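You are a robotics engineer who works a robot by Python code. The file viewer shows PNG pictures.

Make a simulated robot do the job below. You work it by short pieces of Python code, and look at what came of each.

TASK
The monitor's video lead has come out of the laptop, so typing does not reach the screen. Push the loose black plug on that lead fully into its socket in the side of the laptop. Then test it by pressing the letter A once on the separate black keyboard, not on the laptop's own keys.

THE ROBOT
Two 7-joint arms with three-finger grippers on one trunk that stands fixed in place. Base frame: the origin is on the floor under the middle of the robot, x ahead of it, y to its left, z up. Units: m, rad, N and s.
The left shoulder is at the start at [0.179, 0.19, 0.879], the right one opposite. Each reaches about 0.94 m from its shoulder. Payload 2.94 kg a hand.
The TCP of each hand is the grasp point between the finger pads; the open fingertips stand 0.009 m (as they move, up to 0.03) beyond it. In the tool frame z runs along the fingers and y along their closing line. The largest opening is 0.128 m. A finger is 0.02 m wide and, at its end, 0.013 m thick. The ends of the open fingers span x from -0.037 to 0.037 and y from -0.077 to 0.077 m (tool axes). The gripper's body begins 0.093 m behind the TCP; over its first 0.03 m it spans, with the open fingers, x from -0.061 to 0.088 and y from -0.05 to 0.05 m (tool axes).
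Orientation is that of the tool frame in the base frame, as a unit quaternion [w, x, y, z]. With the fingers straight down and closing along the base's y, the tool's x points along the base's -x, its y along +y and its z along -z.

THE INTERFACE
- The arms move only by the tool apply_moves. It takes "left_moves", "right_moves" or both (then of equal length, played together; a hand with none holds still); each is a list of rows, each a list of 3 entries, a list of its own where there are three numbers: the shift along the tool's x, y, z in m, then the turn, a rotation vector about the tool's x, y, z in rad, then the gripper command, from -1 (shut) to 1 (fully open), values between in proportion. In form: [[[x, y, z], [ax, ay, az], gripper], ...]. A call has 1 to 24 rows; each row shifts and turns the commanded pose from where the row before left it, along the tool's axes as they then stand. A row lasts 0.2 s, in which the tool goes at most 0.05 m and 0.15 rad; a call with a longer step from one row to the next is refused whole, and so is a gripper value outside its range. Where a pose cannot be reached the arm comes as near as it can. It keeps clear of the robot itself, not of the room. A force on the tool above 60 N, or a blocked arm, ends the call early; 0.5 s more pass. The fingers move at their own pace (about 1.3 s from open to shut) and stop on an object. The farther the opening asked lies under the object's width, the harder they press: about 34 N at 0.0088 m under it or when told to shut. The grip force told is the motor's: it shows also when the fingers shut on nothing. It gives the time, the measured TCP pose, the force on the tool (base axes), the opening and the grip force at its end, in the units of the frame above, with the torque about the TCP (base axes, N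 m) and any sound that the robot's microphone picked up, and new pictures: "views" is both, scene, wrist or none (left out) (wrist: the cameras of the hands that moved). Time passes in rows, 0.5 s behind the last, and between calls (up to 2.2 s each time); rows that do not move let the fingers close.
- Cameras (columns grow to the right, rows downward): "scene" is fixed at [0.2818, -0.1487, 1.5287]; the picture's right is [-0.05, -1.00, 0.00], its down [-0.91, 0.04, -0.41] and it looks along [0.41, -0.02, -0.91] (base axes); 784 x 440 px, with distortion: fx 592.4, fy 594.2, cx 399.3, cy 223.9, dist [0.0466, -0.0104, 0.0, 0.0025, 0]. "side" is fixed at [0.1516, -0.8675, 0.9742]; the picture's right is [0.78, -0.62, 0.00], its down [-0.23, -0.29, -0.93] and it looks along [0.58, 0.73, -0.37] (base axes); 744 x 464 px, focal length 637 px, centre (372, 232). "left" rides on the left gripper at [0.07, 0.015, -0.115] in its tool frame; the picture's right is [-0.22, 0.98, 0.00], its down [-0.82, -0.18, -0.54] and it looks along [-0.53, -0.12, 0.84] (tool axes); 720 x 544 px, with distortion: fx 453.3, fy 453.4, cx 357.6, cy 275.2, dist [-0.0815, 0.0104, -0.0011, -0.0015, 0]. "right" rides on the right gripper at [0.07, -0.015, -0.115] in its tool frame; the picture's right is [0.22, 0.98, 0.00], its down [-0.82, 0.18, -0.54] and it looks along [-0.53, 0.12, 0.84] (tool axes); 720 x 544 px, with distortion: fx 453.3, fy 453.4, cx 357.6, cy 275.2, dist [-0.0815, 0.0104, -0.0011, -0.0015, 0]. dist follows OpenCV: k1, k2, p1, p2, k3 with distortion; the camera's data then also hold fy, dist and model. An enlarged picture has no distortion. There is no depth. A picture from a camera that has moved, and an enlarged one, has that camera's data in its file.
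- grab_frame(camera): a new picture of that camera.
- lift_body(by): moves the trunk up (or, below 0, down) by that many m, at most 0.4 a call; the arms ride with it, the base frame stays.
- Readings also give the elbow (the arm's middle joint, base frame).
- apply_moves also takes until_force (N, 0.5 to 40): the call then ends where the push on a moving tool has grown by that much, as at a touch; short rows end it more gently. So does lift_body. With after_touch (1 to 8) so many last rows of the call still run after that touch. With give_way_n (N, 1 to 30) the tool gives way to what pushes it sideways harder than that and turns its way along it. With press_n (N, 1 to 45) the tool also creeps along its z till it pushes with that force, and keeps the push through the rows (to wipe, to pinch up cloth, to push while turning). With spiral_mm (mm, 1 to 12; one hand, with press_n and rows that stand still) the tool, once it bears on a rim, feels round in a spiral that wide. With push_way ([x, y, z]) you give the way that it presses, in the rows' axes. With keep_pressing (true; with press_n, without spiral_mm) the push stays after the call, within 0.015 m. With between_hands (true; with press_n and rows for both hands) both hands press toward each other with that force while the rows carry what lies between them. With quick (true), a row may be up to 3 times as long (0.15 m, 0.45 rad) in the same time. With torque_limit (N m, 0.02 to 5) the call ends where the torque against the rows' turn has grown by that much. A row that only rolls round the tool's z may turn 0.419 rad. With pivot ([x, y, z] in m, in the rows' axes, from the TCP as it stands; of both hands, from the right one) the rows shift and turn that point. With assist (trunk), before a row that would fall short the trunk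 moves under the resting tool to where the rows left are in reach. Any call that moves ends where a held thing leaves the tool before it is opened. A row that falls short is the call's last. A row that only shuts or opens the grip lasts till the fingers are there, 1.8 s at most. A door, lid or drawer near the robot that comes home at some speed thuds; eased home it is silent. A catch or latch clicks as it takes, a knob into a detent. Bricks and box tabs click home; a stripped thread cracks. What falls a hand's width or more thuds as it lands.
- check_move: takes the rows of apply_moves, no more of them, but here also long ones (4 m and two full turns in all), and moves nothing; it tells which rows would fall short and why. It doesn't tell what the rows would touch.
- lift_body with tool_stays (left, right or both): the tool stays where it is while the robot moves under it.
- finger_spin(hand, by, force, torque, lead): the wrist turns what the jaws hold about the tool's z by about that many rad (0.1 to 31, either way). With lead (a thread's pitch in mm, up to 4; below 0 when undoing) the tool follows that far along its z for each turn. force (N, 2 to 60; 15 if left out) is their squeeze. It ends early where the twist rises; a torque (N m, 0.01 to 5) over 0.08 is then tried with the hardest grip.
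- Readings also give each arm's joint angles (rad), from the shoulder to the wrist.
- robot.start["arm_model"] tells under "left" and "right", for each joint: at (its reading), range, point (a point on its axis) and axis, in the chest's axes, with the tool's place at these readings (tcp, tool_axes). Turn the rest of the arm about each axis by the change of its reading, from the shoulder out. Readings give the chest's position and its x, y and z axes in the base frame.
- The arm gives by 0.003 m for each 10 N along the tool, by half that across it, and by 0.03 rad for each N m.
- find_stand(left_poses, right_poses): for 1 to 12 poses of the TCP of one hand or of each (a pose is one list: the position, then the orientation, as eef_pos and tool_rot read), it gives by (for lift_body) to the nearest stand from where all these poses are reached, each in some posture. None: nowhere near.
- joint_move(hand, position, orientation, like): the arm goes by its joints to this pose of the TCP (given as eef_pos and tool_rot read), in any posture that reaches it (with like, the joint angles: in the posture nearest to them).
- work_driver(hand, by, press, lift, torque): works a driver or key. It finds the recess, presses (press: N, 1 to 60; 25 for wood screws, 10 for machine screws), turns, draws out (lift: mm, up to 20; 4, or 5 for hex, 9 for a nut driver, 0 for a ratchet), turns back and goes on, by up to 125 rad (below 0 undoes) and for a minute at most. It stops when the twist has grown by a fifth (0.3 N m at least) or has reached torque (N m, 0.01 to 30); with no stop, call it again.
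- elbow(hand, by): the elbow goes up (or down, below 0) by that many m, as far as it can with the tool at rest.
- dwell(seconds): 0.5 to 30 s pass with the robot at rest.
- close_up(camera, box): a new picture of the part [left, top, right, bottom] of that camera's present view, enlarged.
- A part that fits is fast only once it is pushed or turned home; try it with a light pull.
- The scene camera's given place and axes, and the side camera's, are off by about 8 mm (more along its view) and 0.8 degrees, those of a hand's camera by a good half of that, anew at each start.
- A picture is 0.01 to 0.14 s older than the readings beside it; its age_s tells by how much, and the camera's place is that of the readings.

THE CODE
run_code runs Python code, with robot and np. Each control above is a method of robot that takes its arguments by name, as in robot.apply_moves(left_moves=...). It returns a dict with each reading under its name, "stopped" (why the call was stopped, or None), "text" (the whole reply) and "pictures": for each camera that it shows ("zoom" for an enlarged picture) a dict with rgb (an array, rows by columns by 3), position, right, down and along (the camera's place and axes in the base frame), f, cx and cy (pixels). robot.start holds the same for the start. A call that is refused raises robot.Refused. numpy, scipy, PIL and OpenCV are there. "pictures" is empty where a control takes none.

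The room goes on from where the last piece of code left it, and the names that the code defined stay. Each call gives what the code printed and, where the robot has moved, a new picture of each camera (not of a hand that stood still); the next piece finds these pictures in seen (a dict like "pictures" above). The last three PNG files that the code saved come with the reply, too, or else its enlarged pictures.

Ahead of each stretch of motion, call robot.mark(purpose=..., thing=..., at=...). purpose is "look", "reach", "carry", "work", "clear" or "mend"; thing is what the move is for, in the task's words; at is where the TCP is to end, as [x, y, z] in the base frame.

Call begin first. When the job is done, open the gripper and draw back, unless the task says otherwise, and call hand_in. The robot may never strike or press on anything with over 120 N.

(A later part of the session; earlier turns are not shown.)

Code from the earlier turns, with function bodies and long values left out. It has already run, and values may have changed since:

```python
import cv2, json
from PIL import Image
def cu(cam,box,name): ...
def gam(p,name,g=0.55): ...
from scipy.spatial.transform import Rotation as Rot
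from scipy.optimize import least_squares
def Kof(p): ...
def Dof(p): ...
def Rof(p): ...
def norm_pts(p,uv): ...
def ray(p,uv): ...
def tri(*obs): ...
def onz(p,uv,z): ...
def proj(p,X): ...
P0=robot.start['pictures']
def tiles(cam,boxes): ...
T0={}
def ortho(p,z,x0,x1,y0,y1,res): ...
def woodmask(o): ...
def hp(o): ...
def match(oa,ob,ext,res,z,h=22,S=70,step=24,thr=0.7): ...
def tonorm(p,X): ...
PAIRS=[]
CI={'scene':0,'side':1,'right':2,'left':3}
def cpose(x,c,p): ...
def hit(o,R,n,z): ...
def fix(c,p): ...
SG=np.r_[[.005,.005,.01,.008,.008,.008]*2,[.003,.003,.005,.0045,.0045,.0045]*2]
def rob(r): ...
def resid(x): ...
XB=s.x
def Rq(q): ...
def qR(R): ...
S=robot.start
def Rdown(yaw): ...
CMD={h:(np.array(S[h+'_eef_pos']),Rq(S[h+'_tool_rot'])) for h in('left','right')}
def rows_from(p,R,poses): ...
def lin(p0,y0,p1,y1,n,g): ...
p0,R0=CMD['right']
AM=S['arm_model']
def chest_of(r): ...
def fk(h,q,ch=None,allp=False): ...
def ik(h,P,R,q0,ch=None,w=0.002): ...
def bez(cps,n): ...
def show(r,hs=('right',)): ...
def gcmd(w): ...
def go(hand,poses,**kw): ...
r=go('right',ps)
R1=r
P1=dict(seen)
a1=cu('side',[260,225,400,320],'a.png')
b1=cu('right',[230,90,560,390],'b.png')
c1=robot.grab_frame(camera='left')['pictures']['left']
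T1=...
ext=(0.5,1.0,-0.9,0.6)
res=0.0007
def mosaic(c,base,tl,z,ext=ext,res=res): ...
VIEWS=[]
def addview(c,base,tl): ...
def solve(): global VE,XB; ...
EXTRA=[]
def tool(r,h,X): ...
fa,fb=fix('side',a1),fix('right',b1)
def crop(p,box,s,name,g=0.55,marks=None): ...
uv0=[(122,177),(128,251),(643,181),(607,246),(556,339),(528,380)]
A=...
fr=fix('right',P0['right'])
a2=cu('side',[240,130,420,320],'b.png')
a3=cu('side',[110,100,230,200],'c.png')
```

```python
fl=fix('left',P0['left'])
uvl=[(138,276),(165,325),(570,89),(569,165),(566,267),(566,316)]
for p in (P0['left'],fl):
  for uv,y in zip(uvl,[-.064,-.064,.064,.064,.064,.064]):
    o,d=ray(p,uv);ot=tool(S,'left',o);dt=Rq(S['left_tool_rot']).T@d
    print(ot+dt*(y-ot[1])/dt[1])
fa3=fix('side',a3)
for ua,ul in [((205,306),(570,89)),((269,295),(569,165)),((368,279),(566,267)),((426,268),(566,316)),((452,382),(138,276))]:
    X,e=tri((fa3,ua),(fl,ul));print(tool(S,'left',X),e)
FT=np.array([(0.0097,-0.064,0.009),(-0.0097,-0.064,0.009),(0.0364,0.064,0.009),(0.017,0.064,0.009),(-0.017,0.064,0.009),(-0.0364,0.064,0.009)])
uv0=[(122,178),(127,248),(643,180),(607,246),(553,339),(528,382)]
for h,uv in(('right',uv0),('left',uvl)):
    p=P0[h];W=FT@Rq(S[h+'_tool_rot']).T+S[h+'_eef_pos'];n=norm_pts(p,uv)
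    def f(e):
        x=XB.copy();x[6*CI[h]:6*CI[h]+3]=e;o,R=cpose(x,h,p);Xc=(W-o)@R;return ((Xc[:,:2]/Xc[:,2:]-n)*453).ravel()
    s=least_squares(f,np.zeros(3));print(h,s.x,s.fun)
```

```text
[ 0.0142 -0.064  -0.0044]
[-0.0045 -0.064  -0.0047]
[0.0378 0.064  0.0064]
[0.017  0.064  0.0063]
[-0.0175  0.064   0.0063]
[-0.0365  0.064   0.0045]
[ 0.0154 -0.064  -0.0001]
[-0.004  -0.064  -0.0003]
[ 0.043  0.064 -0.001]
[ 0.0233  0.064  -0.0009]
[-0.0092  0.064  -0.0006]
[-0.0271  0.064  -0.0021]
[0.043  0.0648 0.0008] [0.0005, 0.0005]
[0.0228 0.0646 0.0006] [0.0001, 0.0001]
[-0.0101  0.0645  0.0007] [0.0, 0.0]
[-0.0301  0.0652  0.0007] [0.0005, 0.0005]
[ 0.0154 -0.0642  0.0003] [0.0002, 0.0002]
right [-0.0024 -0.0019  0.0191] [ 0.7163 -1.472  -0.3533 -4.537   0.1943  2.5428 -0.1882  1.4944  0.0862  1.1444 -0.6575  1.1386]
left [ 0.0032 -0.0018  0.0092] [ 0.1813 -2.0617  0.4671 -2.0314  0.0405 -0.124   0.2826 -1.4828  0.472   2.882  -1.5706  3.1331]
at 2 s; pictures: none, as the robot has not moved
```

```python
def finger_res(x):
    out=[];zs=[]
    for h,uv in(('right',uv0),('left',uvl)):
        p=P0[h];o,R=cpose(x,h,p);Rt=Rq(S[h+'_tool_rot']);ot=Rt.T@(o-S[h+'_eef_pos']);d=np.c_[norm_pts(p,uv),np.ones(6)]@R.T@Rt
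        out.append((ot,d))
    # common fingertip depth, solved linearly
    A=np.concatenate([(d[:,:2]/d[:,2:]).ravel() for ot,d in out]);b=np.concatenate([(FT[:,:2]-ot[:2]+ot[2]*d[:,:2]/d[:,2:]).ravel() for ot,d in out])
    z=A@b/(A@A);finger_res.z=z
    return np.r_[(A*z-b)/0.0006,(z-0.009)/0.003]
EXTRA=[finger_res];SG=np.r_[[.006,.006,.014,.008,.008,.008]*2,[.0035,.0035,.008,.0045,.0045,.0045]*2]
solve();print(finger_res(XB),finger_res.z)
CH=chest_of(R1);q0=np.array(R1['right_joint angles'])
for tgt in ([0.60,-0.36,0.61],[0.64,-0.34,0.60]):
  for like in ([1.5,1.4,-0.8,1.9,1.4,-1.7,0.6],[1.1,1.4,-0.2,1.9,1.4,-1.8,0.6]):
    q1,e=ik('right',np.array(tgt),Rdown(180),np.array(like));print(tgt,q1,e)
    for t in np.linspace(0,1,7):
        P,R,pts,_=fk('right',q0+(q1-q0)*t,allp=True);print('  ',P,R[:,2],pts[3],pts[5])
```

```text
[[ 0.0125  0.0026  0.0007 -0.0068  0.0005  0.0124]
 [ 0.0006 -0.0032  0.002   0.0075  0.0043  0.0002]
 [-0.0019 -0.0001  0.0166 -0.0017 -0.0018  0.0098]
 [ 0.0035 -0.0004  0.0066  0.0083 -0.0031  0.0061]] 0.49313431592264495 0.5266437716773933
[[-0.      0.0004  0.0002  0.0007 -0.0012 -0.0004]
 [-0.0003 -0.0001 -0.0002 -0.0003  0.0011 -0.0003]
 [ 0.0004 -0.0003  0.     -0.0004  0.0006  0.0002]]
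sd [0.0003 0.0012 0.0018 0.0008 0.001  0.0011 0.0003 0.0012 0.0019 0.001  0.0012 0.0012 0.0022]
[-0.2168  0.1233 -1.8554  0.2609  0.1541  0.1139 -0.1136  0.2935 -0.1488 -0.1268  0.0328  0.0516  0.0872 -0.313   0.0031 -0.7078 -0.2604  0.3386
 -0.8445  0.0593  1.6214 -0.4479  1.8371  0.3994 -1.0193] 0.00594199535344768
[0.6, -0.36, 0.61] [ 1.4069  1.7107 -0.7029  1.8976  1.6036 -1.4301  0.626 ] 1.5314094996823517e-05
   [ 0.5321 -0.3346  0.6665] [-0.0011  0.0022 -1.    ] [ 0.2642 -0.5325  0.9591] [ 0.5324 -0.3351  0.9045]
   [ 0.5397 -0.3573  0.6605] [ 0.0124 -0.006  -0.9999] [ 0.2571 -0.5376  0.9494] [ 0.5368 -0.3558  0.8985]
   [ 0.5477 -0.3725  0.6508] [ 0.0183 -0.0028 -0.9999] [ 0.2555 -0.5414  0.9358] [ 0.5433 -0.3718  0.8888]
   [ 0.5573 -0.3792  0.6387] [ 0.018   0.0065 -0.9998] [ 0.2605 -0.5431  0.9208] [ 0.5531 -0.3807  0.8767]
   [ 0.5693 -0.378   0.6263] [ 0.013   0.0148 -0.9998] [ 0.2724 -0.5418  0.907 ] [ 0.5662 -0.3815  0.8642]
   [ 0.5837 -0.3706  0.616 ] [ 0.0059  0.0149 -0.9999] [ 0.2901 -0.5373  0.8973] [ 0.5823 -0.3741  0.8539]
   [ 0.6  -0.36  0.61] [-0. -0. -1.] [ 0.312  -0.5296  0.8941] [ 0.6001 -0.36    0.848 ]
[0.6, -0.36, 0.61] [ 1.0639  1.4329 -0.1277  1.8784  1.3996 -1.7501  0.6031] 3.3027637970104416e-06
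   [ 0.5321 -0.3346  0.6665] [-0.0011  0.0022 -1.    ] [ 0.2642 -0.5325  0.9591] [ 0.5324 -0.3351  0.9045]
   [ 0.5379 -0.3734  0.6692] [ 0.0279 -0.0249 -0.9993] [ 0.2451 -0.5431  0.9401] [ 0.5314 -0.3674  0.9071]
   [ 0.5423 -0.3995  0.6633] [ 0.0394 -0.0311 -0.9988] [ 0.2351 -0.5504  0.9126] [ 0.5329 -0.3921  0.901 ]
   [ 0.5488 -0.4111  0.6503] [ 0.0378 -0.0222 -0.9991] [ 0.2363 -0.553   0.88  ] [ 0.5399 -0.4057  0.8881]
   [ 0.5603 -0.4075  0.6341] [ 0.0275 -0.007  -0.9996] [ 0.2496 -0.5497  0.8464] [ 0.5538 -0.4058  0.872 ]
   [ 0.5776 -0.3897  0.6192] [ 0.0129  0.004  -0.9999] [ 0.2746 -0.5397  0.8162] [ 0.5746 -0.3906  0.8572]
   [ 0.6  -0.36  0.61] [-0.  0. -1.] [ 0.3095 -0.5227  0.7934] [ 0.6   -0.36   0.848]
[0.64, -0.34, 0.6] [ 1.469   1.5381 -0.6792  1.7786  1.5067 -1.5437  0.6271] 6.137221985876486e-06
   [ 0.5321 -0.3346  0.6665] [-0.0011  0.0022 -1.    ] [ 0.2642 -0.5325  0.9591] [ 0.5324 -0.3351  0.9045]
   [ 0.5433 -0.37    0.6626] [ 0.0242 -0.0069 -0.9997] [ 0.2507 -0.5411  0.9423] [ 0.5375 -0.3683  0.9006]
   [ 0.5542 -0.3914  0.6506] [ 0.0338  0.0036 -0.9994] [ 0.2476 -0.5467  0.9181] [ 0.5462 -0.3923  0.8885]
   [ 0.5684 -0.397   0.6331] [ 0.0309  0.0234 -0.9993] [ 0.257  -0.5474  0.8912] [ 0.5611 -0.4026  0.871 ]
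   [ 0.5877 -0.3875  0.6154] [ 0.0196  0.0388 -0.9991] [ 0.2789 -0.5421  0.8673] [ 0.5831 -0.3967  0.8532]
   [ 0.612  -0.3666  0.6028] [ 0.0062  0.0351 -0.9994] [ 0.3111 -0.5301  0.8518] [ 0.6106 -0.3749  0.8407]
   [ 0.64 -0.34  0.6 ] [-0.  0. -1.] [ 0.3498 -0.5118  0.8491] [ 0.64  -0.34   0.838]
[0.64, -0.34, 0.6] [ 1.2463  1.3254 -0.2624  1.7662  1.3171 -1.795   0.586 ] 6.91960462561708e-06
   [ 0.5321 -0.3346  0.6665] [-0.0011  0.0022 -1.    ] [ 0.2642 -0.5325  0.9591] [ 0.5324 -0.3351  0.9045]
   [ 0.5425 -0.3835  0.67  ] [ 0.0398 -0.0261 -0.9989] [ 0.2416 -0.5451  0.9351] [ 0.533  -0.3772  0.9078]
   [ 0.5502 -0.4149  0.6609] [ 0.0546 -0.027  -0.9982] [ 0.2321 -0.5525  0.8999] [ 0.5372 -0.4084  0.8985]
   [ 0.5615 -0.4255  0.6422] [ 0.0505 -0.0094 -0.9987] [ 0.2386 -0.5527  0.8591] [ 0.5495 -0.4232  0.8799]
   [ 0.5804 -0.4146  0.6207] [ 0.0342  0.0124 -0.9994] [ 0.2619 -0.544   0.8197] [ 0.5723 -0.4175  0.8585]
   [ 0.6074 -0.3845  0.6043] [ 0.0136  0.021  -0.9997] [ 0.3    -0.5254  0.7884] [ 0.6042 -0.3894  0.8423]
   [ 0.64 -0.34  0.6 ] [ 0.  0. -1.] [ 0.3489 -0.4969  0.771 ] [ 0.64  -0.34   0.838]
at 2 s; pictures: none, as the robot has not moved
```

```python
robot.mark(purpose='reach',thing='loose black plug',at=[0.70,-0.316,0.525])
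tgt=np.array([0.635,-0.33,0.595])
q1,e=ik('right',tgt,Rdown(180),np.array([1.55,1.55,-0.8,1.8,1.5,-1.5,0.63]));print(q1)
r=robot.joint_move(hand='right',position=tgt.tolist(),orientation=[0,0,1,0],like=q1.tolist())
print(r['text']);CMD['right']=(tgt,Rdown(180));R2=r
```

```text
[ 1.5403  1.5623 -0.7934  1.8109  1.5267 -1.4927  0.6626]
Traceback (most recent call last):
  File "code22", line 4, in <module>
    r=robot.joint_move(hand='right',position=tgt.tolist(),orientation=[0,0,1,0],like=q1.tolist())
Refused: it found no way there; nothing moved
at 2 s; pictures: scene, side
```

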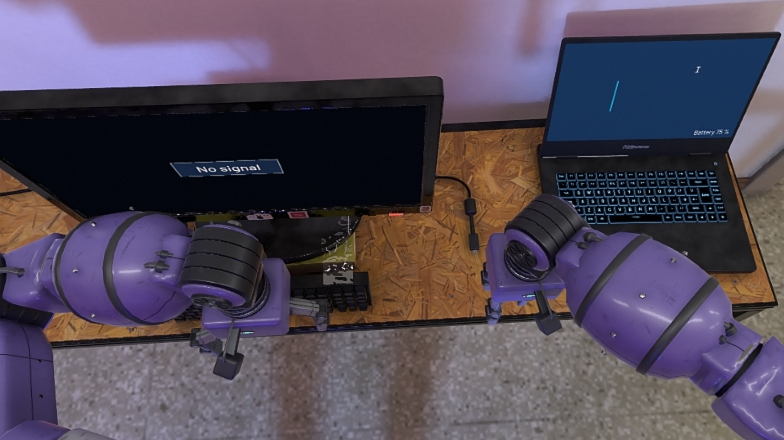

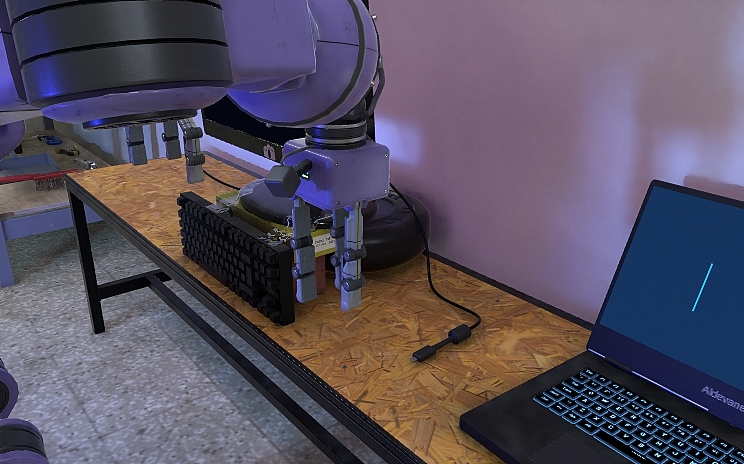

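```python
def jac(h,q):
    P,R,pts,axs=fk(h,q,allp=True);return np.vstack([np.cross(axs,P-pts).T,axs.T])
Pc,Rc=fk('right',q0)
for sgn in(1,-1):
    q=q0.copy();prev=None
    for k in range(60):
        n=np.linalg.svd(jac('right',q))[2][-1]
        if prev is None: n*=np.sign(n[0])*sgn
        elif n@prev<0:n=-n
        prev=n;q,e=ik('right',Pc,Rc,q+0.06*n)
        if k%5==0: print(sgn,q.round(2),fk('right',q,allp=True)[2][3],round(e,4))
pc,Rcm=CMD['right']
ps=lin(pc,180,[0.70,-0.316,0.57],180,8,0)+lin([0.70,-0.316,0.57],180,[0.70,-0.316,0.523],180,2,0)+lin([0.70,-0.316,0.54],180,[0.76,-0.42,0.53],268,10,0)
print(robot.check_move(right_moves=rows_from(pc,Rcm,ps))['text'])
```

```text
1 [-0.17  1.92  0.91  2.06  1.75 -1.39  0.72] [ 0.2642 -0.5326  0.959 ] 0.0
1 [ 0.05  1.92  0.7   2.07  1.75 -1.39  0.72] [ 0.2644 -0.533   0.9581] 0.0
1 [ 0.26  1.91  0.5   2.09  1.76 -1.4   0.73] [ 0.2646 -0.5337  0.9567] 0.0
1 [ 0.48  1.9   0.29  2.1   1.76 -1.41  0.73] [ 0.2648 -0.5349  0.9533] 0.0
1 [ 0.69  1.85  0.11  2.11  1.73 -1.46  0.74] [ 0.2654 -0.5392  0.9354] 0.0
1 [ 0.81  1.68  0.11  2.12  1.64 -1.65  0.76] [ 0.2695 -0.5448  0.8766] 0.0
1 [ 0.88  1.5   0.16  2.12  1.55 -1.85  0.77] [ 0.2785 -0.5381  0.8139] 0.0
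1 [ 0.94  1.35  0.2   2.13  1.47 -2.01  0.76] [ 0.2892 -0.5232  0.7653] 0.0
1 [ 0.94  1.35  0.2   2.13  1.47 -2.01  0.76] [ 0.2892 -0.5232  0.7653] 0.0
1 [ 0.94  1.35  0.2   2.13  1.47 -2.01  0.76] [ 0.2892 -0.5232  0.7653] 0.0
1 [ 0.94  1.35  0.2   2.13  1.47 -2.01  0.76] [ 0.2892 -0.5232  0.7653] 0.0
1 [ 0.94  1.35  0.2   2.13  1.47 -2.01  0.76] [ 0.2892 -0.5232  0.7653] 0.0
-1 [-0.25  1.92  1.    2.06  1.74 -1.39  0.72] [ 0.2642 -0.5324  0.9592] 0.0
-1 [-0.47  1.92  1.21  2.06  1.73 -1.39  0.72] [ 0.2641 -0.5321  0.9598] 0.0
-1 [-0.68  1.92  1.41  2.05  1.72 -1.39  0.72] [ 0.264  -0.5319  0.9603] 0.0
-1 [-0.9   1.92  1.62  2.05  1.71 -1.39  0.72] [ 0.264  -0.5318  0.9607] 0.0
-1 [-1.11  1.92  1.83  2.05  1.7  -1.39  0.72] [ 0.2641 -0.5318  0.9612] 0.0
-1 [-1.15  1.92  1.87  2.05  1.69 -1.39  0.72] [ 0.2641 -0.5317  0.9613] 0.0
-1 [-1.15  1.92  1.87  2.05  1.69 -1.39  0.72] [ 0.2641 -0.5317  0.9613] 0.0
-1 [-1.15  1.92  1.87  2.05  1.69 -1.39  0.72] [ 0.2641 -0.5317  0.9613] 0.0
-1 [-1.15  1.92  1.87  2.05  1.69 -1.39  0.72] [ 0.2641 -0.5317  0.9613] 0.0
-1 [-1.15  1.92  1.87  2.05  1.69 -1.39  0.72] [ 0.2641 -0.5317  0.9613] 0.0
-1 [-1.15  1.92  1.87  2.05  1.69 -1.39  0.72] [ 0.2641 -0.5317  0.9613] 0.0
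-1 [-1.15  1.92  1.87  2.05  1.69 -1.39  0.72] [ 0.2641 -0.5317  0.9613] 0.0
right hand would fall short: row 7, 8, 9, 10, 11, 12, 13, 14, 15, 16, 17, 18, 19, 20 (row 7: the arm would meet the robot's body; short by 0.025 m and 0.0 rad; another posture of the arm reaches the last pose; with assist the robot looks for a place from which the rows are in reach)
at 2 s; pictures: scene, side
```

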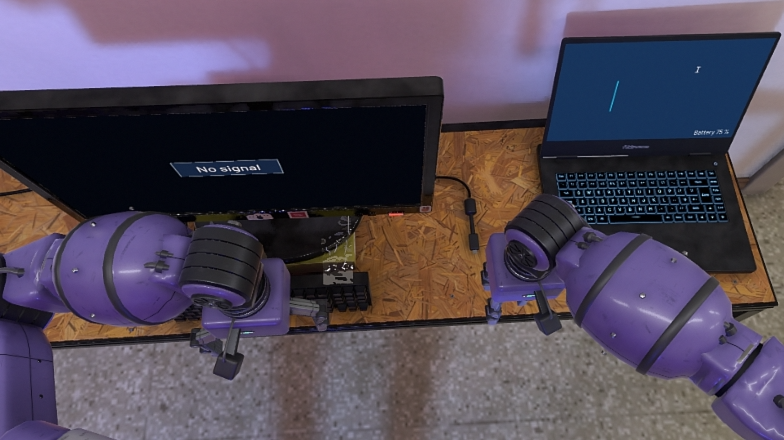

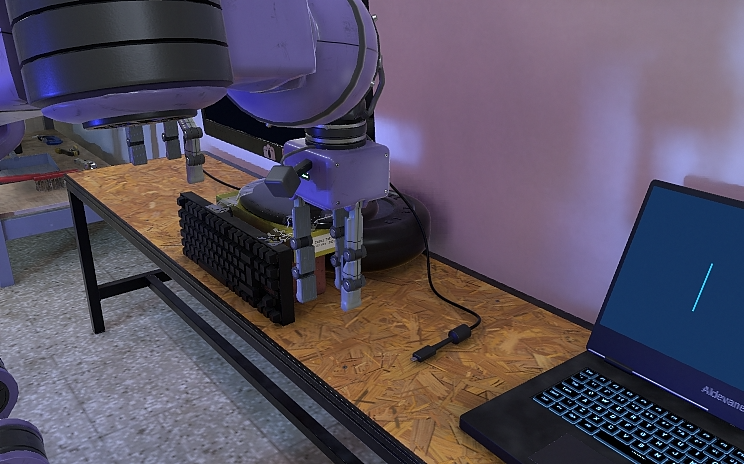

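```python
robot.mark(purpose='reach',thing='loose black plug',at=[0.70,-0.316,0.525])
r=robot.elbow(hand='right',by=-0.10);print(r['text'])
print(robot.check_move(right_moves=rows_from(pc,Rcm,ps))['text'])
```

```text
clock: 4.3
left_eef_pos: [0.4878, 0.0092, 0.7268]
left_tool_rot: [0.0, 0.0, 1.0, 0.001]
left_wrist_force: [-0.2, -0.8, 0.5]
left_torque: [-0.01, 0.05, 0.01]
left_opening: 0.1279
left_gripper_force: 0.1
left_joint angles: [2.007, 0.864, -0.778, 2.22, 1.66, -2.012, 1.773]
left_elbow: [0.5183, 0.3132, 0.82]
right_eef_pos: [0.5297, -0.3347, 0.665]
right_tool_rot: [0.001, -0.002, 1.0, 0.003]
right_wrist_force: [0.4, -0.5, -0.4]
right_torque: [-0.09, 0.01, 0.0]
right_opening: 0.0354
right_gripper_force: 0.0
right_joint angles: [0.819, 1.635, 0.126, 2.124, 1.62, -1.689, 0.768]
right_elbow: [0.2726, -0.5423, 0.8606]
trunk travel left (down, up): [-0.097, 0.45]
chest position: [0.1315, -0.0013, 0.8856]
chest axes: [[0.7017, 0.0004, -0.7124], [0.0002, 1.0, 0.0007], [0.7124, -0.0006, 0.7017]]
right hand would fall short: row 7, 8, 9, 10, 11, 12, 13, 14, 15, 16, 17, 18, 19, 20 (row 7: the arm would meet the robot's body; short by 0.025 m and 0.0 rad; another posture of the arm reaches the last pose; with assist the robot looks for a place from which the rows are in reach)
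at 4 s; pictures: scene, side
```

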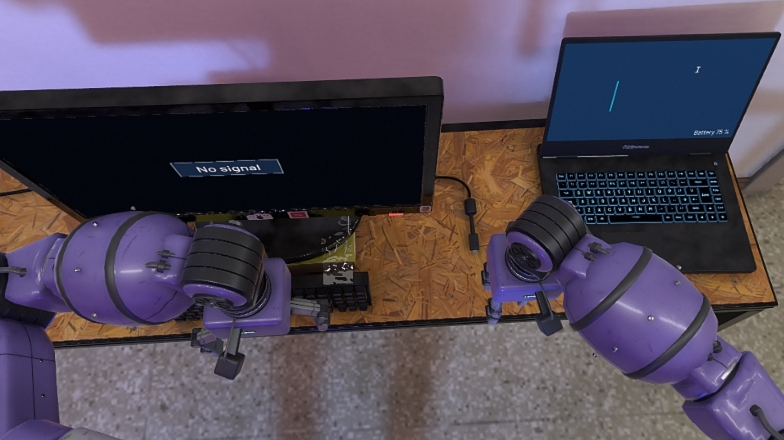

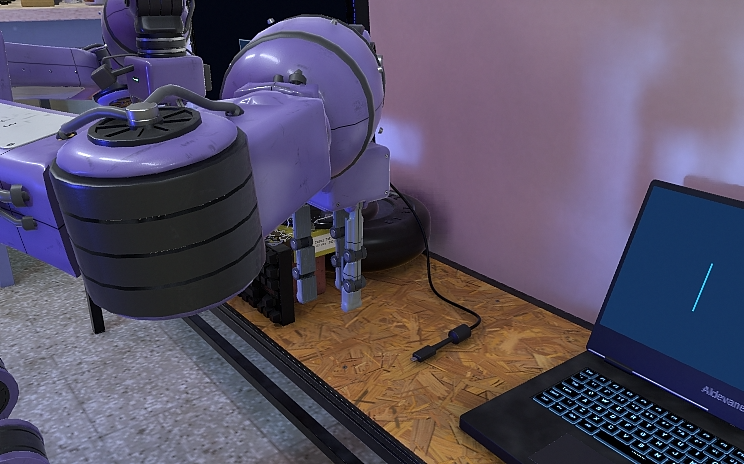

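```python
R2=r
for tgt in ([0.66,-0.316,0.57],[0.68,-0.316,0.57],[0.70,-0.316,0.57],[0.70,-0.316,0.52],[0.70,-0.40,0.57],[0.70,-0.5,0.57],[0.70,-0.2,0.57],[0.70,-0.316,0.7],[0.76,-0.42,0.53]):
  for n in (8,24):
    print(tgt,n,robot.check_move(right_moves=rows_from(pc,Rcm,lin(pc,180,tgt,180,n,gcmd(0.036))))['text'][:330])
```

```text
[0.66, -0.316, 0.57] 8 right hand would fall short: row 8 (row 8: the arm would meet the robot's body; short by 0.019 m and 0.0 rad; the last pose is in reach with the trunk moved by -0.05 m; with assist the robot looks for a place from which the rows are in reach)
[0.66, -0.316, 0.57] 24 right hand would fall short: row 22, 23, 24 (row 22: the arm would meet the robot's body; short by 0.007 m and 0.0 rad; the last pose is in reach with the trunk moved by -0.05 m; with assist the robot looks for a place from which the rows are in reach)
[0.68, -0.316, 0.57] 8 right hand would fall short: row 7, 8 (row 7: the arm would meet the robot's body; short by 0.021 m and 0.0 rad; the last pose is in reach with the trunk moved by -0.05 m; with assist the robot looks for a place from which the rows are in reach)
[0.68, -0.316, 0.57] 24 right hand would fall short: row 20, 21, 22, 23, 24 (row 20: the arm would meet the robot's body; short by 0.007 m and 0.0 rad; the last pose is in reach with the trunk moved by -0.05 m; with assist the robot looks for a place from which the rows are in reach)
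[0.7, -0.316, 0.57] 8 right hand would fall short: row 7, 8 (row 7: the arm would meet the robot's body; short by 0.025 m and 0.0 rad; the last pose is in reach with the trunk moved by -0.05 m; with assist the robot looks for a place from which the rows are in reach)
[0.7, -0.316, 0.57] 24 right hand would fall short: row 19, 20, 21, 22, 23, 24 (row 19: the arm would meet the robot's body; short by 0.006 m and 0.0 rad; the last pose is in reach with the trunk moved by -0.05 m; with assist the robot looks for a place from which the rows are in reach)
[0.7, -0.316, 0.52] 8 right hand would fall short: row 6, 7, 8 (row 6: the arm would meet the robot's body; short by 0.028 m and 0.0 rad; the last pose is in reach with the trunk moved by 0.05 m; with assist the robot looks for a place from which the rows are in reach)
[0.7, -0.316, 0.52] 24 right hand would fall short: row 16, 17, 18, 19, 20, 21, 22, 23, 24 (row 16: the arm would meet the robot's body; short by 0.009 m and 0.0 rad; the last pose is in reach with the trunk moved by 0.05 m; with assist the robot looks for a place from which the rows are in reach)
[0.7, -0.4, 0.57] 8 right hand would fall short: row 7, 8 (row 7: the arm would meet the robot's body; short by 0.026 m and 0.0 rad; another posture of the arm reaches the last pose; with assist the robot looks for a place from which the rows are in reach)
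[0.7, -0.4, 0.57] 24 right hand would fall short: row 19, 20, 21, 22, 23, 24 (row 19: the arm would meet the robot's body; short by 0.006 m and 0.0 rad; another posture of the arm reaches the last pose; with assist the robot looks for a place from which the rows are in reach)
[0.7, -0.5, 0.57] 8 right hand would fall short: row 6, 7, 8 (row 6: the arm would meet the robot's body; short by 0.017 m and 0.0 rad; the last pose is in reach with the trunk moved by 0.05 m; with assist the robot looks for a place from which the rows are in reach)
[0.7, -0.5, 0.57] 24 right hand would fall short: row 17, 18, 19, 20, 21, 22, 23, 24 (row 17: the arm would meet the robot's body; short by 0.01 m and 0.0 rad; the last pose is in reach with the trunk moved by 0.05 m; with assist the robot looks for a place from which the rows are in reach)
[0.7, -0.2, 0.57] 8 right hand would fall short: row 6, 7, 8 (row 6: the arm would meet the robot's body; short by 0.027 m and 0.0 rad; another posture of the arm reaches the last pose; with assist the robot looks for a place from which the rows are in reach)
[0.7, -0.2, 0.57] 24 right hand would fall short: row 16, 17, 18, 19, 20, 21, 22, 23, 24 (row 16: the arm would meet the robot's body; short by 0.008 m and 0.0 rad; another posture of the arm reaches the last pose; with assist the robot looks for a place from which the rows are in reach)
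[0.7, -0.316, 0.7] 8 every row is in reach
[0.7, -0.316, 0.7] 24 every row is in reach
[0.76, -0.42, 0.53] 8 right hand would fall short: row 5, 6, 7, 8 (row 5: the arm would meet the robot's body; short by 0.023 m and 0.0 rad; another posture of the arm reaches the last pose; with assist the robot looks for a place from which the rows are in reach)
[0.76, -0.42, 0.53] 24 right hand would fall short: row 14, 15, 16, 17, 18, 19, 20, 21, 22, 23, 24 (row 14: the arm would meet the robot's body; short by 0.01 m and 0.0 rad; another posture of the arm reaches the last pose; with assist the robot looks for a place from which the rows are in reach)
at 4 s; pictures: scene, side
```

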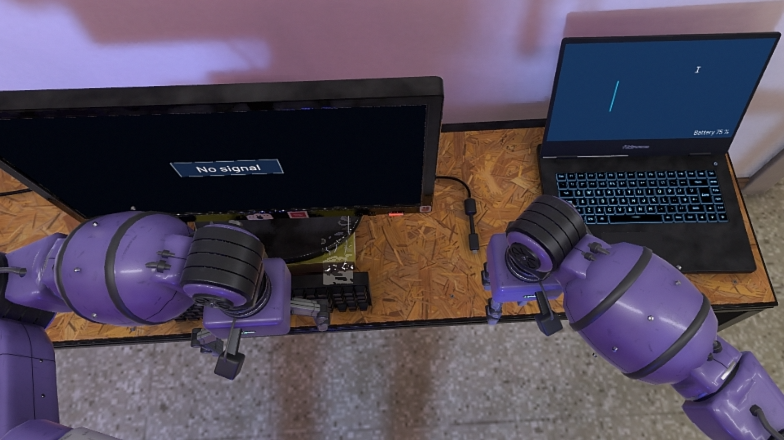

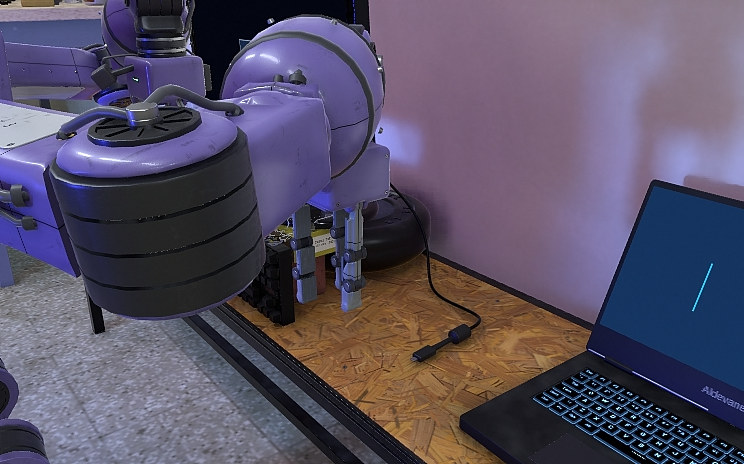

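```python
import re
CH=chest_of(R2);q0=np.array(R2['right_joint angles'])
def probe(tgt,yaw=180,n=24):
    ps=lin(pc,180,tgt,yaw,n,gcmd(0.036))
    t=robot.check_move(right_moves=rows_from(pc,Rcm,ps))['text']
    m=re.search(r'\(row (\d+): ([^;]*);',t)
    k=int(m.group(1)) if m else n
    q=q0.copy()
    for p,R,g in ps[:k]: q,e=ik('right',p,R,q)
    print(tgt,yaw,(t[28:t.index('(')][:60],m.group(2)) if m else 'ok',ps[k-1][0].round(3),q.round(2))
for tgt in ([0.53,-0.335,0.40],[0.60,-0.335,0.40],[0.65,-0.335,0.45],[0.85,-0.335,0.55],[0.85,-0.335,0.62],[0.85,-0.335,0.70]): probe(tgt)
for yaw in (90,135,225,268,330): probe([0.70,-0.316,0.52],yaw)
```

```text
[0.53, -0.335, 0.4] 180 ok [ 0.53  -0.335  0.4  ] [ 0.79  1.26 -0.34  1.92  1.06 -1.39  0.67]
[0.6, -0.335, 0.4] 180 ok [ 0.6   -0.335  0.4  ] [ 1.01  1.19 -0.43  1.7   1.08 -1.44  0.57]
[0.65, -0.335, 0.45] 180 ok [ 0.65  -0.335  0.45 ] [ 1.18  1.19 -0.44  1.6   1.14 -1.54  0.52]
[0.85, -0.335, 0.55] 180 (' row 11, 12, 13, 14, 15, 16, 17, 18, 19, 20, 21, 22, 23, 24 ', "the arm would meet the robot's body") [ 0.677 -0.335  0.612] [ 1.42  1.29 -0.38  1.64  1.31 -1.81  0.55]
[0.85, -0.335, 0.62] 180 (' row 13, 14, 15, 16, 17, 18, 19, 20, 21, 22, 23, 24 ', "the arm would meet the robot's body") [ 0.703 -0.335  0.641] [ 1.54  1.26 -0.42  1.54  1.3  -1.87  0.5 ]
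[0.85, -0.335, 0.7] 180 (' row 15, 16, 17, 18, 19, 20, 21, 22, 23, 24 ', "the arm would meet the robot's body") [ 0.73  -0.335  0.687] [ 1.7   1.23 -0.46  1.41  1.28 -1.94  0.45]
[0.7, -0.316, 0.52] 90 (' row 17, 18, 19, 20, 21, 22, 23, 24 ', "the arm would meet the robot's body") [ 0.65  -0.322  0.562] [ 1.27  1.26 -0.34  1.73  1.25 -1.76  1.71]
[0.7, -0.316, 0.52] 135 (' row 17, 18, 19, 20, 21, 22, 23, 24 ', "the arm would meet the robot's body") [ 0.65  -0.322  0.562] [ 1.28  1.27 -0.36  1.74  1.26 -1.74  1.16]
[0.7, -0.316, 0.52] 225 (' row 16, 17, 18, 19, 20, 21, 22, 23, 24 ', "the arm would meet the robot's body") [ 0.643 -0.322  0.568] [ 1.28  1.32 -0.39  1.77  1.3  -1.71  0.1 ]
[0.7, -0.316, 0.52] 268 (' row 15, 18, 19, 20, 21, 22, 23, 24 ', "the arm would meet the robot's body") [ 0.636 -0.323  0.574] [ 1.27  1.34 -0.38  1.79  1.33 -1.71 -0.32]
[0.7, -0.316, 0.52] 330 (' row 15, 17, 18, 19, 20, 21, 22, 23, 24 ', "the arm would meet the robot's body") [ 0.636 -0.323  0.574] [ 1.28  1.36 -0.4   1.79  1.34 -1.69 -0.99]
at 4 s; pictures: scene, side
```

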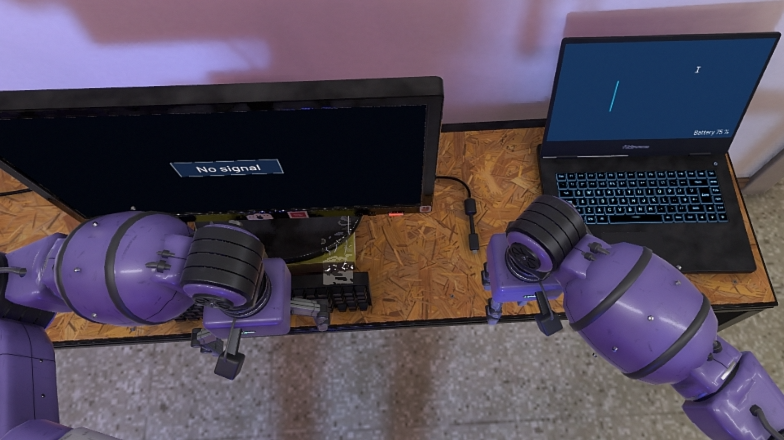

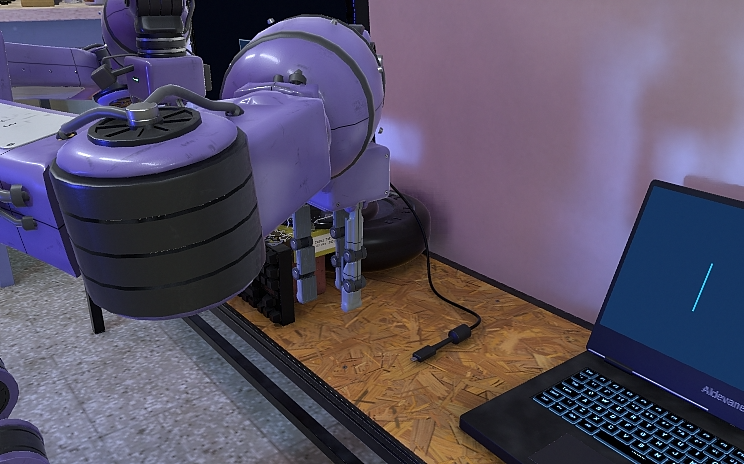

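```python
def probe2(way,ns,yaw=180,g=gcmd(0.036)):
    ps=[];a=pc
    for b,n in zip(way,ns): ps+=lin(a,180,b,180,n,g);a=b
    t=robot.check_move(right_moves=rows_from(pc,Rcm,ps))['text']
    m=re.search(r'\(row (\d+): ([^;]*);([^;]*);([^;]*)',t)
    k=int(m.group(1)) if m else len(ps)
    q=q0.copy()
    for p,R,g in ps[:k]: q,e=ik('right',p,R,q)
    print(way[-1],(t[33:t.index('(')].replace(', ',' '),m.group(2)[-12:],m.group(4)[-30:]) if m else 'ok',ps[k-1][0].round(3),q.round(2))
for z in (0.40,0.45,0.50,0.53,0.56,0.60,0.65,0.70,0.76):
    probe2([[0.57,-0.335,z],[0.83,-0.335,z]],[6,18])
for x in (0.70,0.76):
    probe2([[x,-0.335,0.76],[x,-0.335,0.5]],[8,16])
for y in (-0.6,-0.5,-0.2):
    probe2([[0.55,y,0.56],[0.80,y,0.56]],[8,16])
```

```text
[0.83, -0.335, 0.4] ('13 15 16 17 18 19 20 21 22 23 24 ', "robot's body", 'eaches the last pose from here') [ 0.671 -0.335  0.4  ] [ 1.21  1.08 -0.47  1.43  1.05 -1.48  0.43]
[0.83, -0.335, 0.45] ('13 15 16 17 18 19 20 21 22 23 24 ', "robot's body", 'eaches the last pose from here') [ 0.671 -0.335  0.45 ] [ 1.23  1.14 -0.44  1.52  1.11 -1.56  0.47]
[0.83, -0.335, 0.5] ('12 14 15 16 17 18 19 20 21 22 23 24 ', "robot's body", 'eaches the last pose from here') [ 0.657 -0.335  0.5  ] [ 1.22  1.22 -0.4   1.64  1.18 -1.63  0.53]
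[0.83, -0.335, 0.53] ('11 12 13 14 15 16 17 18 19 20 21 22 23 24 ', "robot's body", 'eaches the last pose from here') [ 0.642 -0.335  0.53 ] [ 1.21  1.28 -0.36  1.73  1.24 -1.67  0.58]
[0.83, -0.335, 0.56] ('11 12 13 14 15 16 17 18 19 20 21 22 23 24 ', "robot's body", 'eaches the last pose from here') [ 0.642 -0.335  0.56 ] [ 1.24  1.31 -0.34  1.75  1.28 -1.71  0.59]
[0.83, -0.335, 0.6] ('13 14 15 16 17 18 19 20 21 22 23 24 ', "robot's body", 'eaches the last pose from here') [ 0.671 -0.335  0.6  ] [ 1.38  1.29 -0.37  1.66  1.3  -1.79  0.56]
[0.83, -0.335, 0.65] ('16 17 18 19 20 21 22 23 24 ', "robot's body", 'eaches the last pose from here') [ 0.714 -0.335  0.65 ] [ 1.59  1.25 -0.44  1.49  1.29 -1.88  0.48]
[0.83, -0.335, 0.7] ('17 18 19 20 21 22 23 24 ', "robot's body", 'eaches the last pose from here') [ 0.729 -0.335  0.7  ] [ 1.73  1.24 -0.47  1.41  1.3  -1.96  0.46]
[0.83, -0.335, 0.76] ('18 19 20 21 22 23 24 ', "robot's body", 'eaches the last pose from here') [ 0.743 -0.335  0.76 ] [ 1.94  1.26 -0.61  1.3   1.36 -2.    0.43]
[0.7, -0.335, 0.5] ('16 17 18 19 20 21 22 23 24 ', "robot's body", ' the arm reaches the last pose') [ 0.7   -0.335  0.63 ] [ 1.58  1.34 -0.56  1.55  1.38 -1.76  0.53]
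[0.76, -0.335, 0.5] ('8 11 12 13 14 15 16 17 18 19 20 21 22 23 24 ', "robot's body", ' the arm reaches the last pose') [ 0.76  -0.335  0.76 ] [ 1.97  1.21 -0.61  1.22  1.3  -2.01  0.38]
[0.8, -0.6, 0.56] ('15 16 17 18 19 20 21 22 23 24 ', "robot's body", 'eaches the last pose from here') [ 0.659 -0.6    0.56 ] [ 1.19  1.36 -0.1   1.04  1.19 -1.67 -0.19]
[0.8, -0.5, 0.56] ('16 17 18 19 20 21 22 23 24 ', "robot's body", 'eaches the last pose from here') [ 0.675 -0.5    0.56 ] [ 1.2   1.33 -0.18  1.3   1.23 -1.69  0.1 ]
[0.8, -0.2, 0.56] ('9 10 11 12 13 14 15 16 17 18 19 20 21 22 23 24 ', "robot's body", 'eaches the last pose from here') [ 0.566 -0.2    0.56 ] [ 1.3   1.18 -0.47  2.11  1.25 -1.81  1.03]
at 4 s; pictures: scene, side
```

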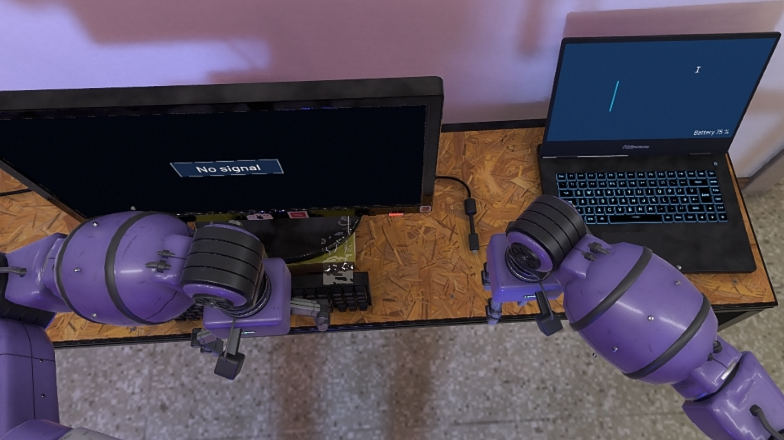

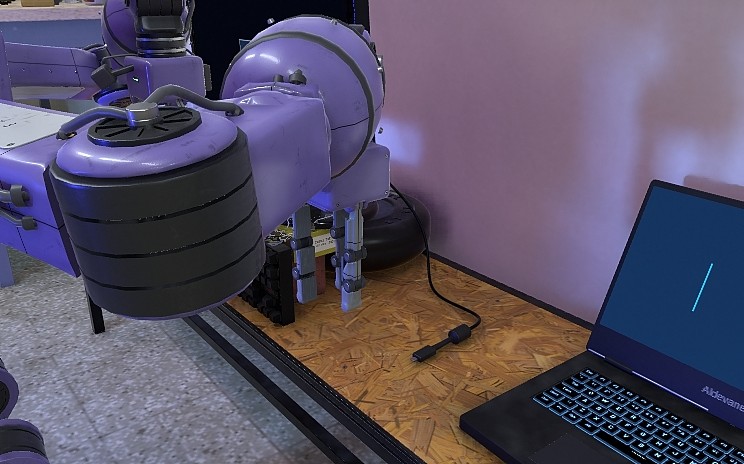

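```python
g=gcmd(0.036)
for tgt,yaw,n in (([0.63,-0.316,0.60],0,12),([0.68,-0.316,0.58],0,12),([0.70,-0.316,0.525],180,1),([0.70,-0.316,0.525],180,2),([0.70,-0.316,0.525],180,4),([0.76,-0.42,0.53],268,1),([0.76,-0.42,0.53],268,3),([1.0,-0.335,0.66],180,1),([1.0,-0.335,0.66],180,10)):
    print(tgt,yaw,n,robot.check_move(right_moves=rows_from(pc,Rcm,lin(pc,180,tgt,yaw,n,g)))['text'])
pl,Rl=CMD['left']
for lt in ([0.42,0.2,0.66],[0.488,0.0097,0.7294],[0.5,0.3,0.7]):
    print(lt,robot.check_move(right_moves=rows_from(pc,Rcm,lin(pc,180,[0.70,-0.316,0.525],180,12,g)),left_moves=rows_from(pl,Rl,lin(pl,180,lt,180,12,1)))['text'])
```

```text
[0.63, -0.316, 0.6] 0 12 right hand would fall short: row 11, 12 (row 11: joint 2, 7 at its end (1 is at the shoulder); short by 0.009 m and 0.262 rad; another posture of the arm reaches the last pose; with assist the robot looks for a place from which the rows are in reach)
[0.68, -0.316, 0.58] 0 12 right hand would fall short: row 11, 12 (row 11: joint 2, 7 at its end (1 is at the shoulder); short by 0.012 m and 0.227 rad; the last pose is in reach with the trunk moved by -0.05 m; with assist the robot looks for a place from which the rows are in reach)
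[0.7, -0.316, 0.525] 180 1 right hand would fall short: row 1 (row 1: the arm would meet the robot's body; short by 0.088 m and 0.0 rad; the last pose is in reach with the trunk moved by 0.05 m; with assist the robot looks for a place from which the rows are in reach)
[0.7, -0.316, 0.525] 180 2 right hand would fall short: row 2 (row 2: the arm would meet the robot's body; short by 0.086 m and 0.0 rad; the last pose is in reach with the trunk moved by 0.05 m; with assist the robot looks for a place from which the rows are in reach)
[0.7, -0.316, 0.525] 180 4 right hand would fall short: row 3, 4 (row 3: the arm would meet the robot's body; short by 0.025 m and 0.0 rad; the last pose is in reach with the trunk moved by 0.05 m; with assist the robot looks for a place from which the rows are in reach)
[0.76, -0.42, 0.53] 268 1 right hand would fall short: row 1 (row 1: the arm would meet the robot's body; short by 0.134 m and 0.733 rad; another posture of the arm reaches the last pose; with assist the robot looks for a place from which the rows are in reach)
[0.76, -0.42, 0.53] 268 3 right hand would fall short: row 2, 3 (row 2: the arm would meet the robot's body; short by 0.047 m and 0.244 rad; another posture of the arm reaches the last pose; with assist the robot looks for a place from which the rows are in reach)
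[1.0, -0.335, 0.66] 180 1 right hand would fall short: row 1 (row 1: the arm would meet the robot's body; short by 0.294 m and 0.0 rad; no clear posture reaches the last pose from here; with assist the robot looks for a place from which the rows are in reach)
[1.0, -0.335, 0.66] 180 10 right hand would fall short: row 4, 5, 6, 7, 8, 9, 10 (row 4: the arm would meet the robot's body; short by 0.012 m and 0.0 rad; no clear posture reaches the last pose from here; with assist the robot looks for a place from which the rows are in reach)
[0.42, 0.2, 0.66] left hand would fall short: row 9, 10, 11, 12 (row 9: joint 4, 6 at its end (1 is at the shoulder); short by 0.015 m and 0.0 rad; another posture of the arm reaches the last pose; with assist the robot looks for a place from which the rows are in reach)
right hand would fall short: row 8, 9, 10, 11, 12 (row 8: the arm would meet the robot's body; short by 0.009 m and 0.0 rad; the last pose is in reach with the trunk moved by 0.05 m; with assist the robot looks for a place from which the rows are in reach)
[0.488, 0.0097, 0.7294] right hand would fall short: row 8, 9, 10, 11, 12 (row 8: the arm would meet the robot's body; short by 0.009 m and 0.0 rad; the last pose is in reach with the trunk moved by 0.05 m; with assist the robot looks for a place from which the rows are in reach)
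[0.5, 0.3, 0.7] right hand would fall short: row 8, 9, 10, 11, 12 (row 8: the arm would meet the robot's body; short by 0.009 m and 0.0 rad; the last pose is in reach with the trunk moved by 0.05 m; with assist the robot looks for a place from which the rows are in reach)
at 4 s; pictures: scene, side
```

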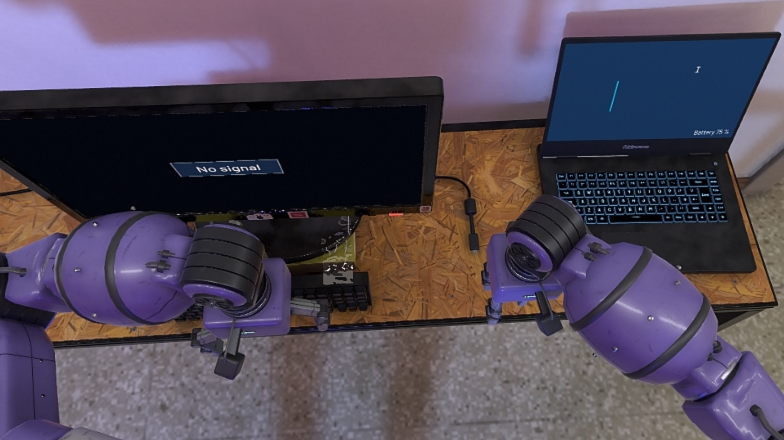

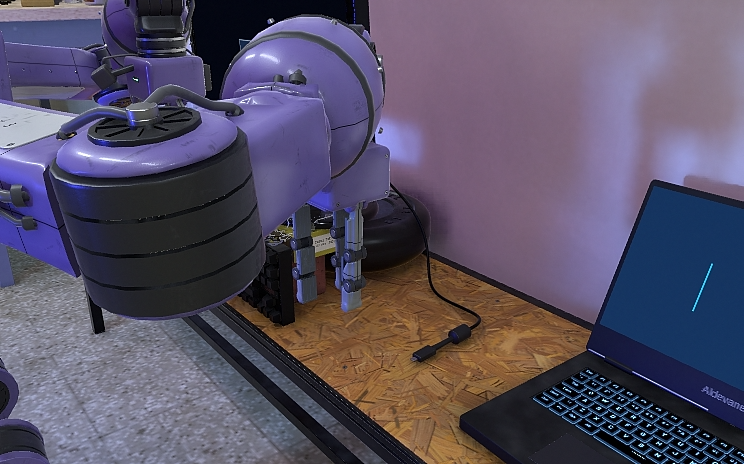

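```python
def track(h,q,poses,sub=5,ch=None):
    q=np.array(q,float);out=[];lo,hi=np.array(AM[h]['range']).T
    for p2,R2_,_ in poses:
        p1,R1_=fk(h,q);rv=Rot.from_matrix(R2_@R1_.T).as_rotvec()
        for k in range(1,sub+1):
            pt=p1+(p2-p1)*k/sub;Rt=Rot.from_rotvec(rv*k/sub).as_matrix()@R1_
            for it in range(4):
                p,R=fk(h,q);e=np.r_[pt-p,Rot.from_matrix(Rt@R.T).as_rotvec()];J=jac(h,q)
                q=np.clip(q+J.T@np.linalg.solve(J@J.T+1e-5*np.eye(6),e),lo,hi)
        out.append(q.copy())
    return np.array(out)
print(track('right',S['right_joint angles'],lin(p0,180,[0.53,-0.335,0.665],180,7,0))[-1],R1['right_joint angles'])
for t in ([0.642,-0.335,0.53],[0.642,-0.335,0.56],[0.671,-0.335,0.6],[0.714,-0.335,0.65],[0.743,-0.335,0.76],[0.671,-0.335,0.4],[0.659,-0.6,0.56],[0.566,-0.2,0.56]):
    print(t,track('right',R1['right_joint angles'],lin(pc,180,t,180,8,0))[-1].round(2),track('right',q0,lin(pc,180,t,180,8,0))[-1].round(2))
```

```text
[-0.2936  1.9186  1.0412  2.0689  1.7377 -1.3951  0.735 ] [-0.211, 1.92, 0.955, 2.063, 1.745, -1.391, 0.723]
[0.642, -0.335, 0.53] [-0.57  2.36  0.85  1.6   1.89 -0.93  0.54] [ 1.22  1.3  -0.38  1.73  1.26 -1.65  0.58]
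[0.642, -0.335, 0.56] [-0.51  2.32  0.86  1.63  1.89 -1.    0.55] [ 1.25  1.33 -0.36  1.75  1.3  -1.69  0.6 ]
[0.671, -0.335, 0.6] [-0.47  2.35  0.9   1.53  1.95 -1.11  0.48] [ 1.39  1.31 -0.39  1.66  1.32 -1.78  0.56]
[0.714, -0.335, 0.65] [-0.45  2.43  0.95  1.33  2.04 -1.23  0.38] [ 1.6   1.25 -0.45  1.49  1.3  -1.87  0.49]
[0.743, -0.335, 0.76] [-0.34  2.5   1.02  1.11  2.09 -1.48  0.28] [ 1.93  1.25 -0.59  1.31  1.34 -2.01  0.43]
[0.671, -0.335, 0.4] [-0.94  2.57  0.92  1.25  2.01 -0.73  0.4 ] [ 1.22  1.1  -0.51  1.44  1.08 -1.46  0.45]
[0.659, -0.6, 0.56] [-0.77  2.3   0.81  0.85  2.35 -1.11 -0.34] [ 1.21  1.42 -0.22  1.04  1.3  -1.61 -0.17]
[0.566, -0.2, 0.56] [-0.45  2.42  0.9   1.99  1.7  -0.97  1.07] [ 1.31  1.2  -0.49  2.11  1.26 -1.79  1.04]
at 4 s; pictures: none, as the robot has not moved
```

```python
robot.mark(purpose='reach',thing='loose black plug',at=[0.70,-0.316,0.525])
ps=lin(pc,180,[0.635,-0.324,0.60],180,5,gcmd(0.036))
print(robot.check_move(right_moves=rows_from(pc,Rcm,ps))['text'])
r=go('right',ps);print(r['text']);R3=r
pc,Rcm=CMD['right']
ps=lin(pc,180,[0.70,-0.316,0.57],180,4,0)+lin([0.70,-0.316,0.57],180,[0.70,-0.316,0.523],180,2,0)+lin([0.70,-0.316,0.54],180,[0.76,-0.42,0.53],268,11,0)
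print(robot.check_move(right_moves=rows_from(pc,Rcm,ps))['text'])
```

```text
every row is in reach
clock: 7.1
left_eef_pos: [0.4881, 0.009, 0.7284]
left_tool_rot: [0.0, 0.0, 1.0, 0.0]
left_wrist_force: [0.4, 0.1, 0.5]
left_torque: [0.0, 0.02, -0.06]
left_opening: 0.1279
left_gripper_force: 0.0
left_joint angles: [2.007, 0.864, -0.78, 2.22, 1.658, -2.012, 1.773]
left_elbow: [0.5152, 0.3148, 0.8212]
right_eef_pos: [0.6346, -0.3236, 0.6012]
right_tool_rot: [-0.001, -0.002, 1.0, 0.001]
right_wrist_force: [-1.0, -0.3, 0.5]
right_torque: [0.0, 0.01, 0.0]
right_opening: 0.0354
right_gripper_force: 0.1
right_joint angles: [-0.194, 2.379, 0.552, 1.695, 2.035, -0.967, 0.518]
right_elbow: [0.3759, -0.4387, 1.0148]
right joints allow a turn about the tool's z of: [2.618, 0.0]
trunk travel left (down, up): [-0.097, 0.45]
chest position: [0.1305, -0.0005, 0.8862]
chest axes: [[0.7029, 0.0001, -0.7113], [-0.0001, 1.0, 0.0001], [0.7113, -0.0001, 0.7029]]
right hand would fall short: row 2, 3, 4, 5, 6, 9, 12, 13, 16 (row 2: the arm would meet the robot's body; short by 0.009 m and 0.0 rad; another posture of the arm reaches the last pose; with assist the robot looks for a place from which the rows are in reach)
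at 7 s; pictures: scene, right, side
```

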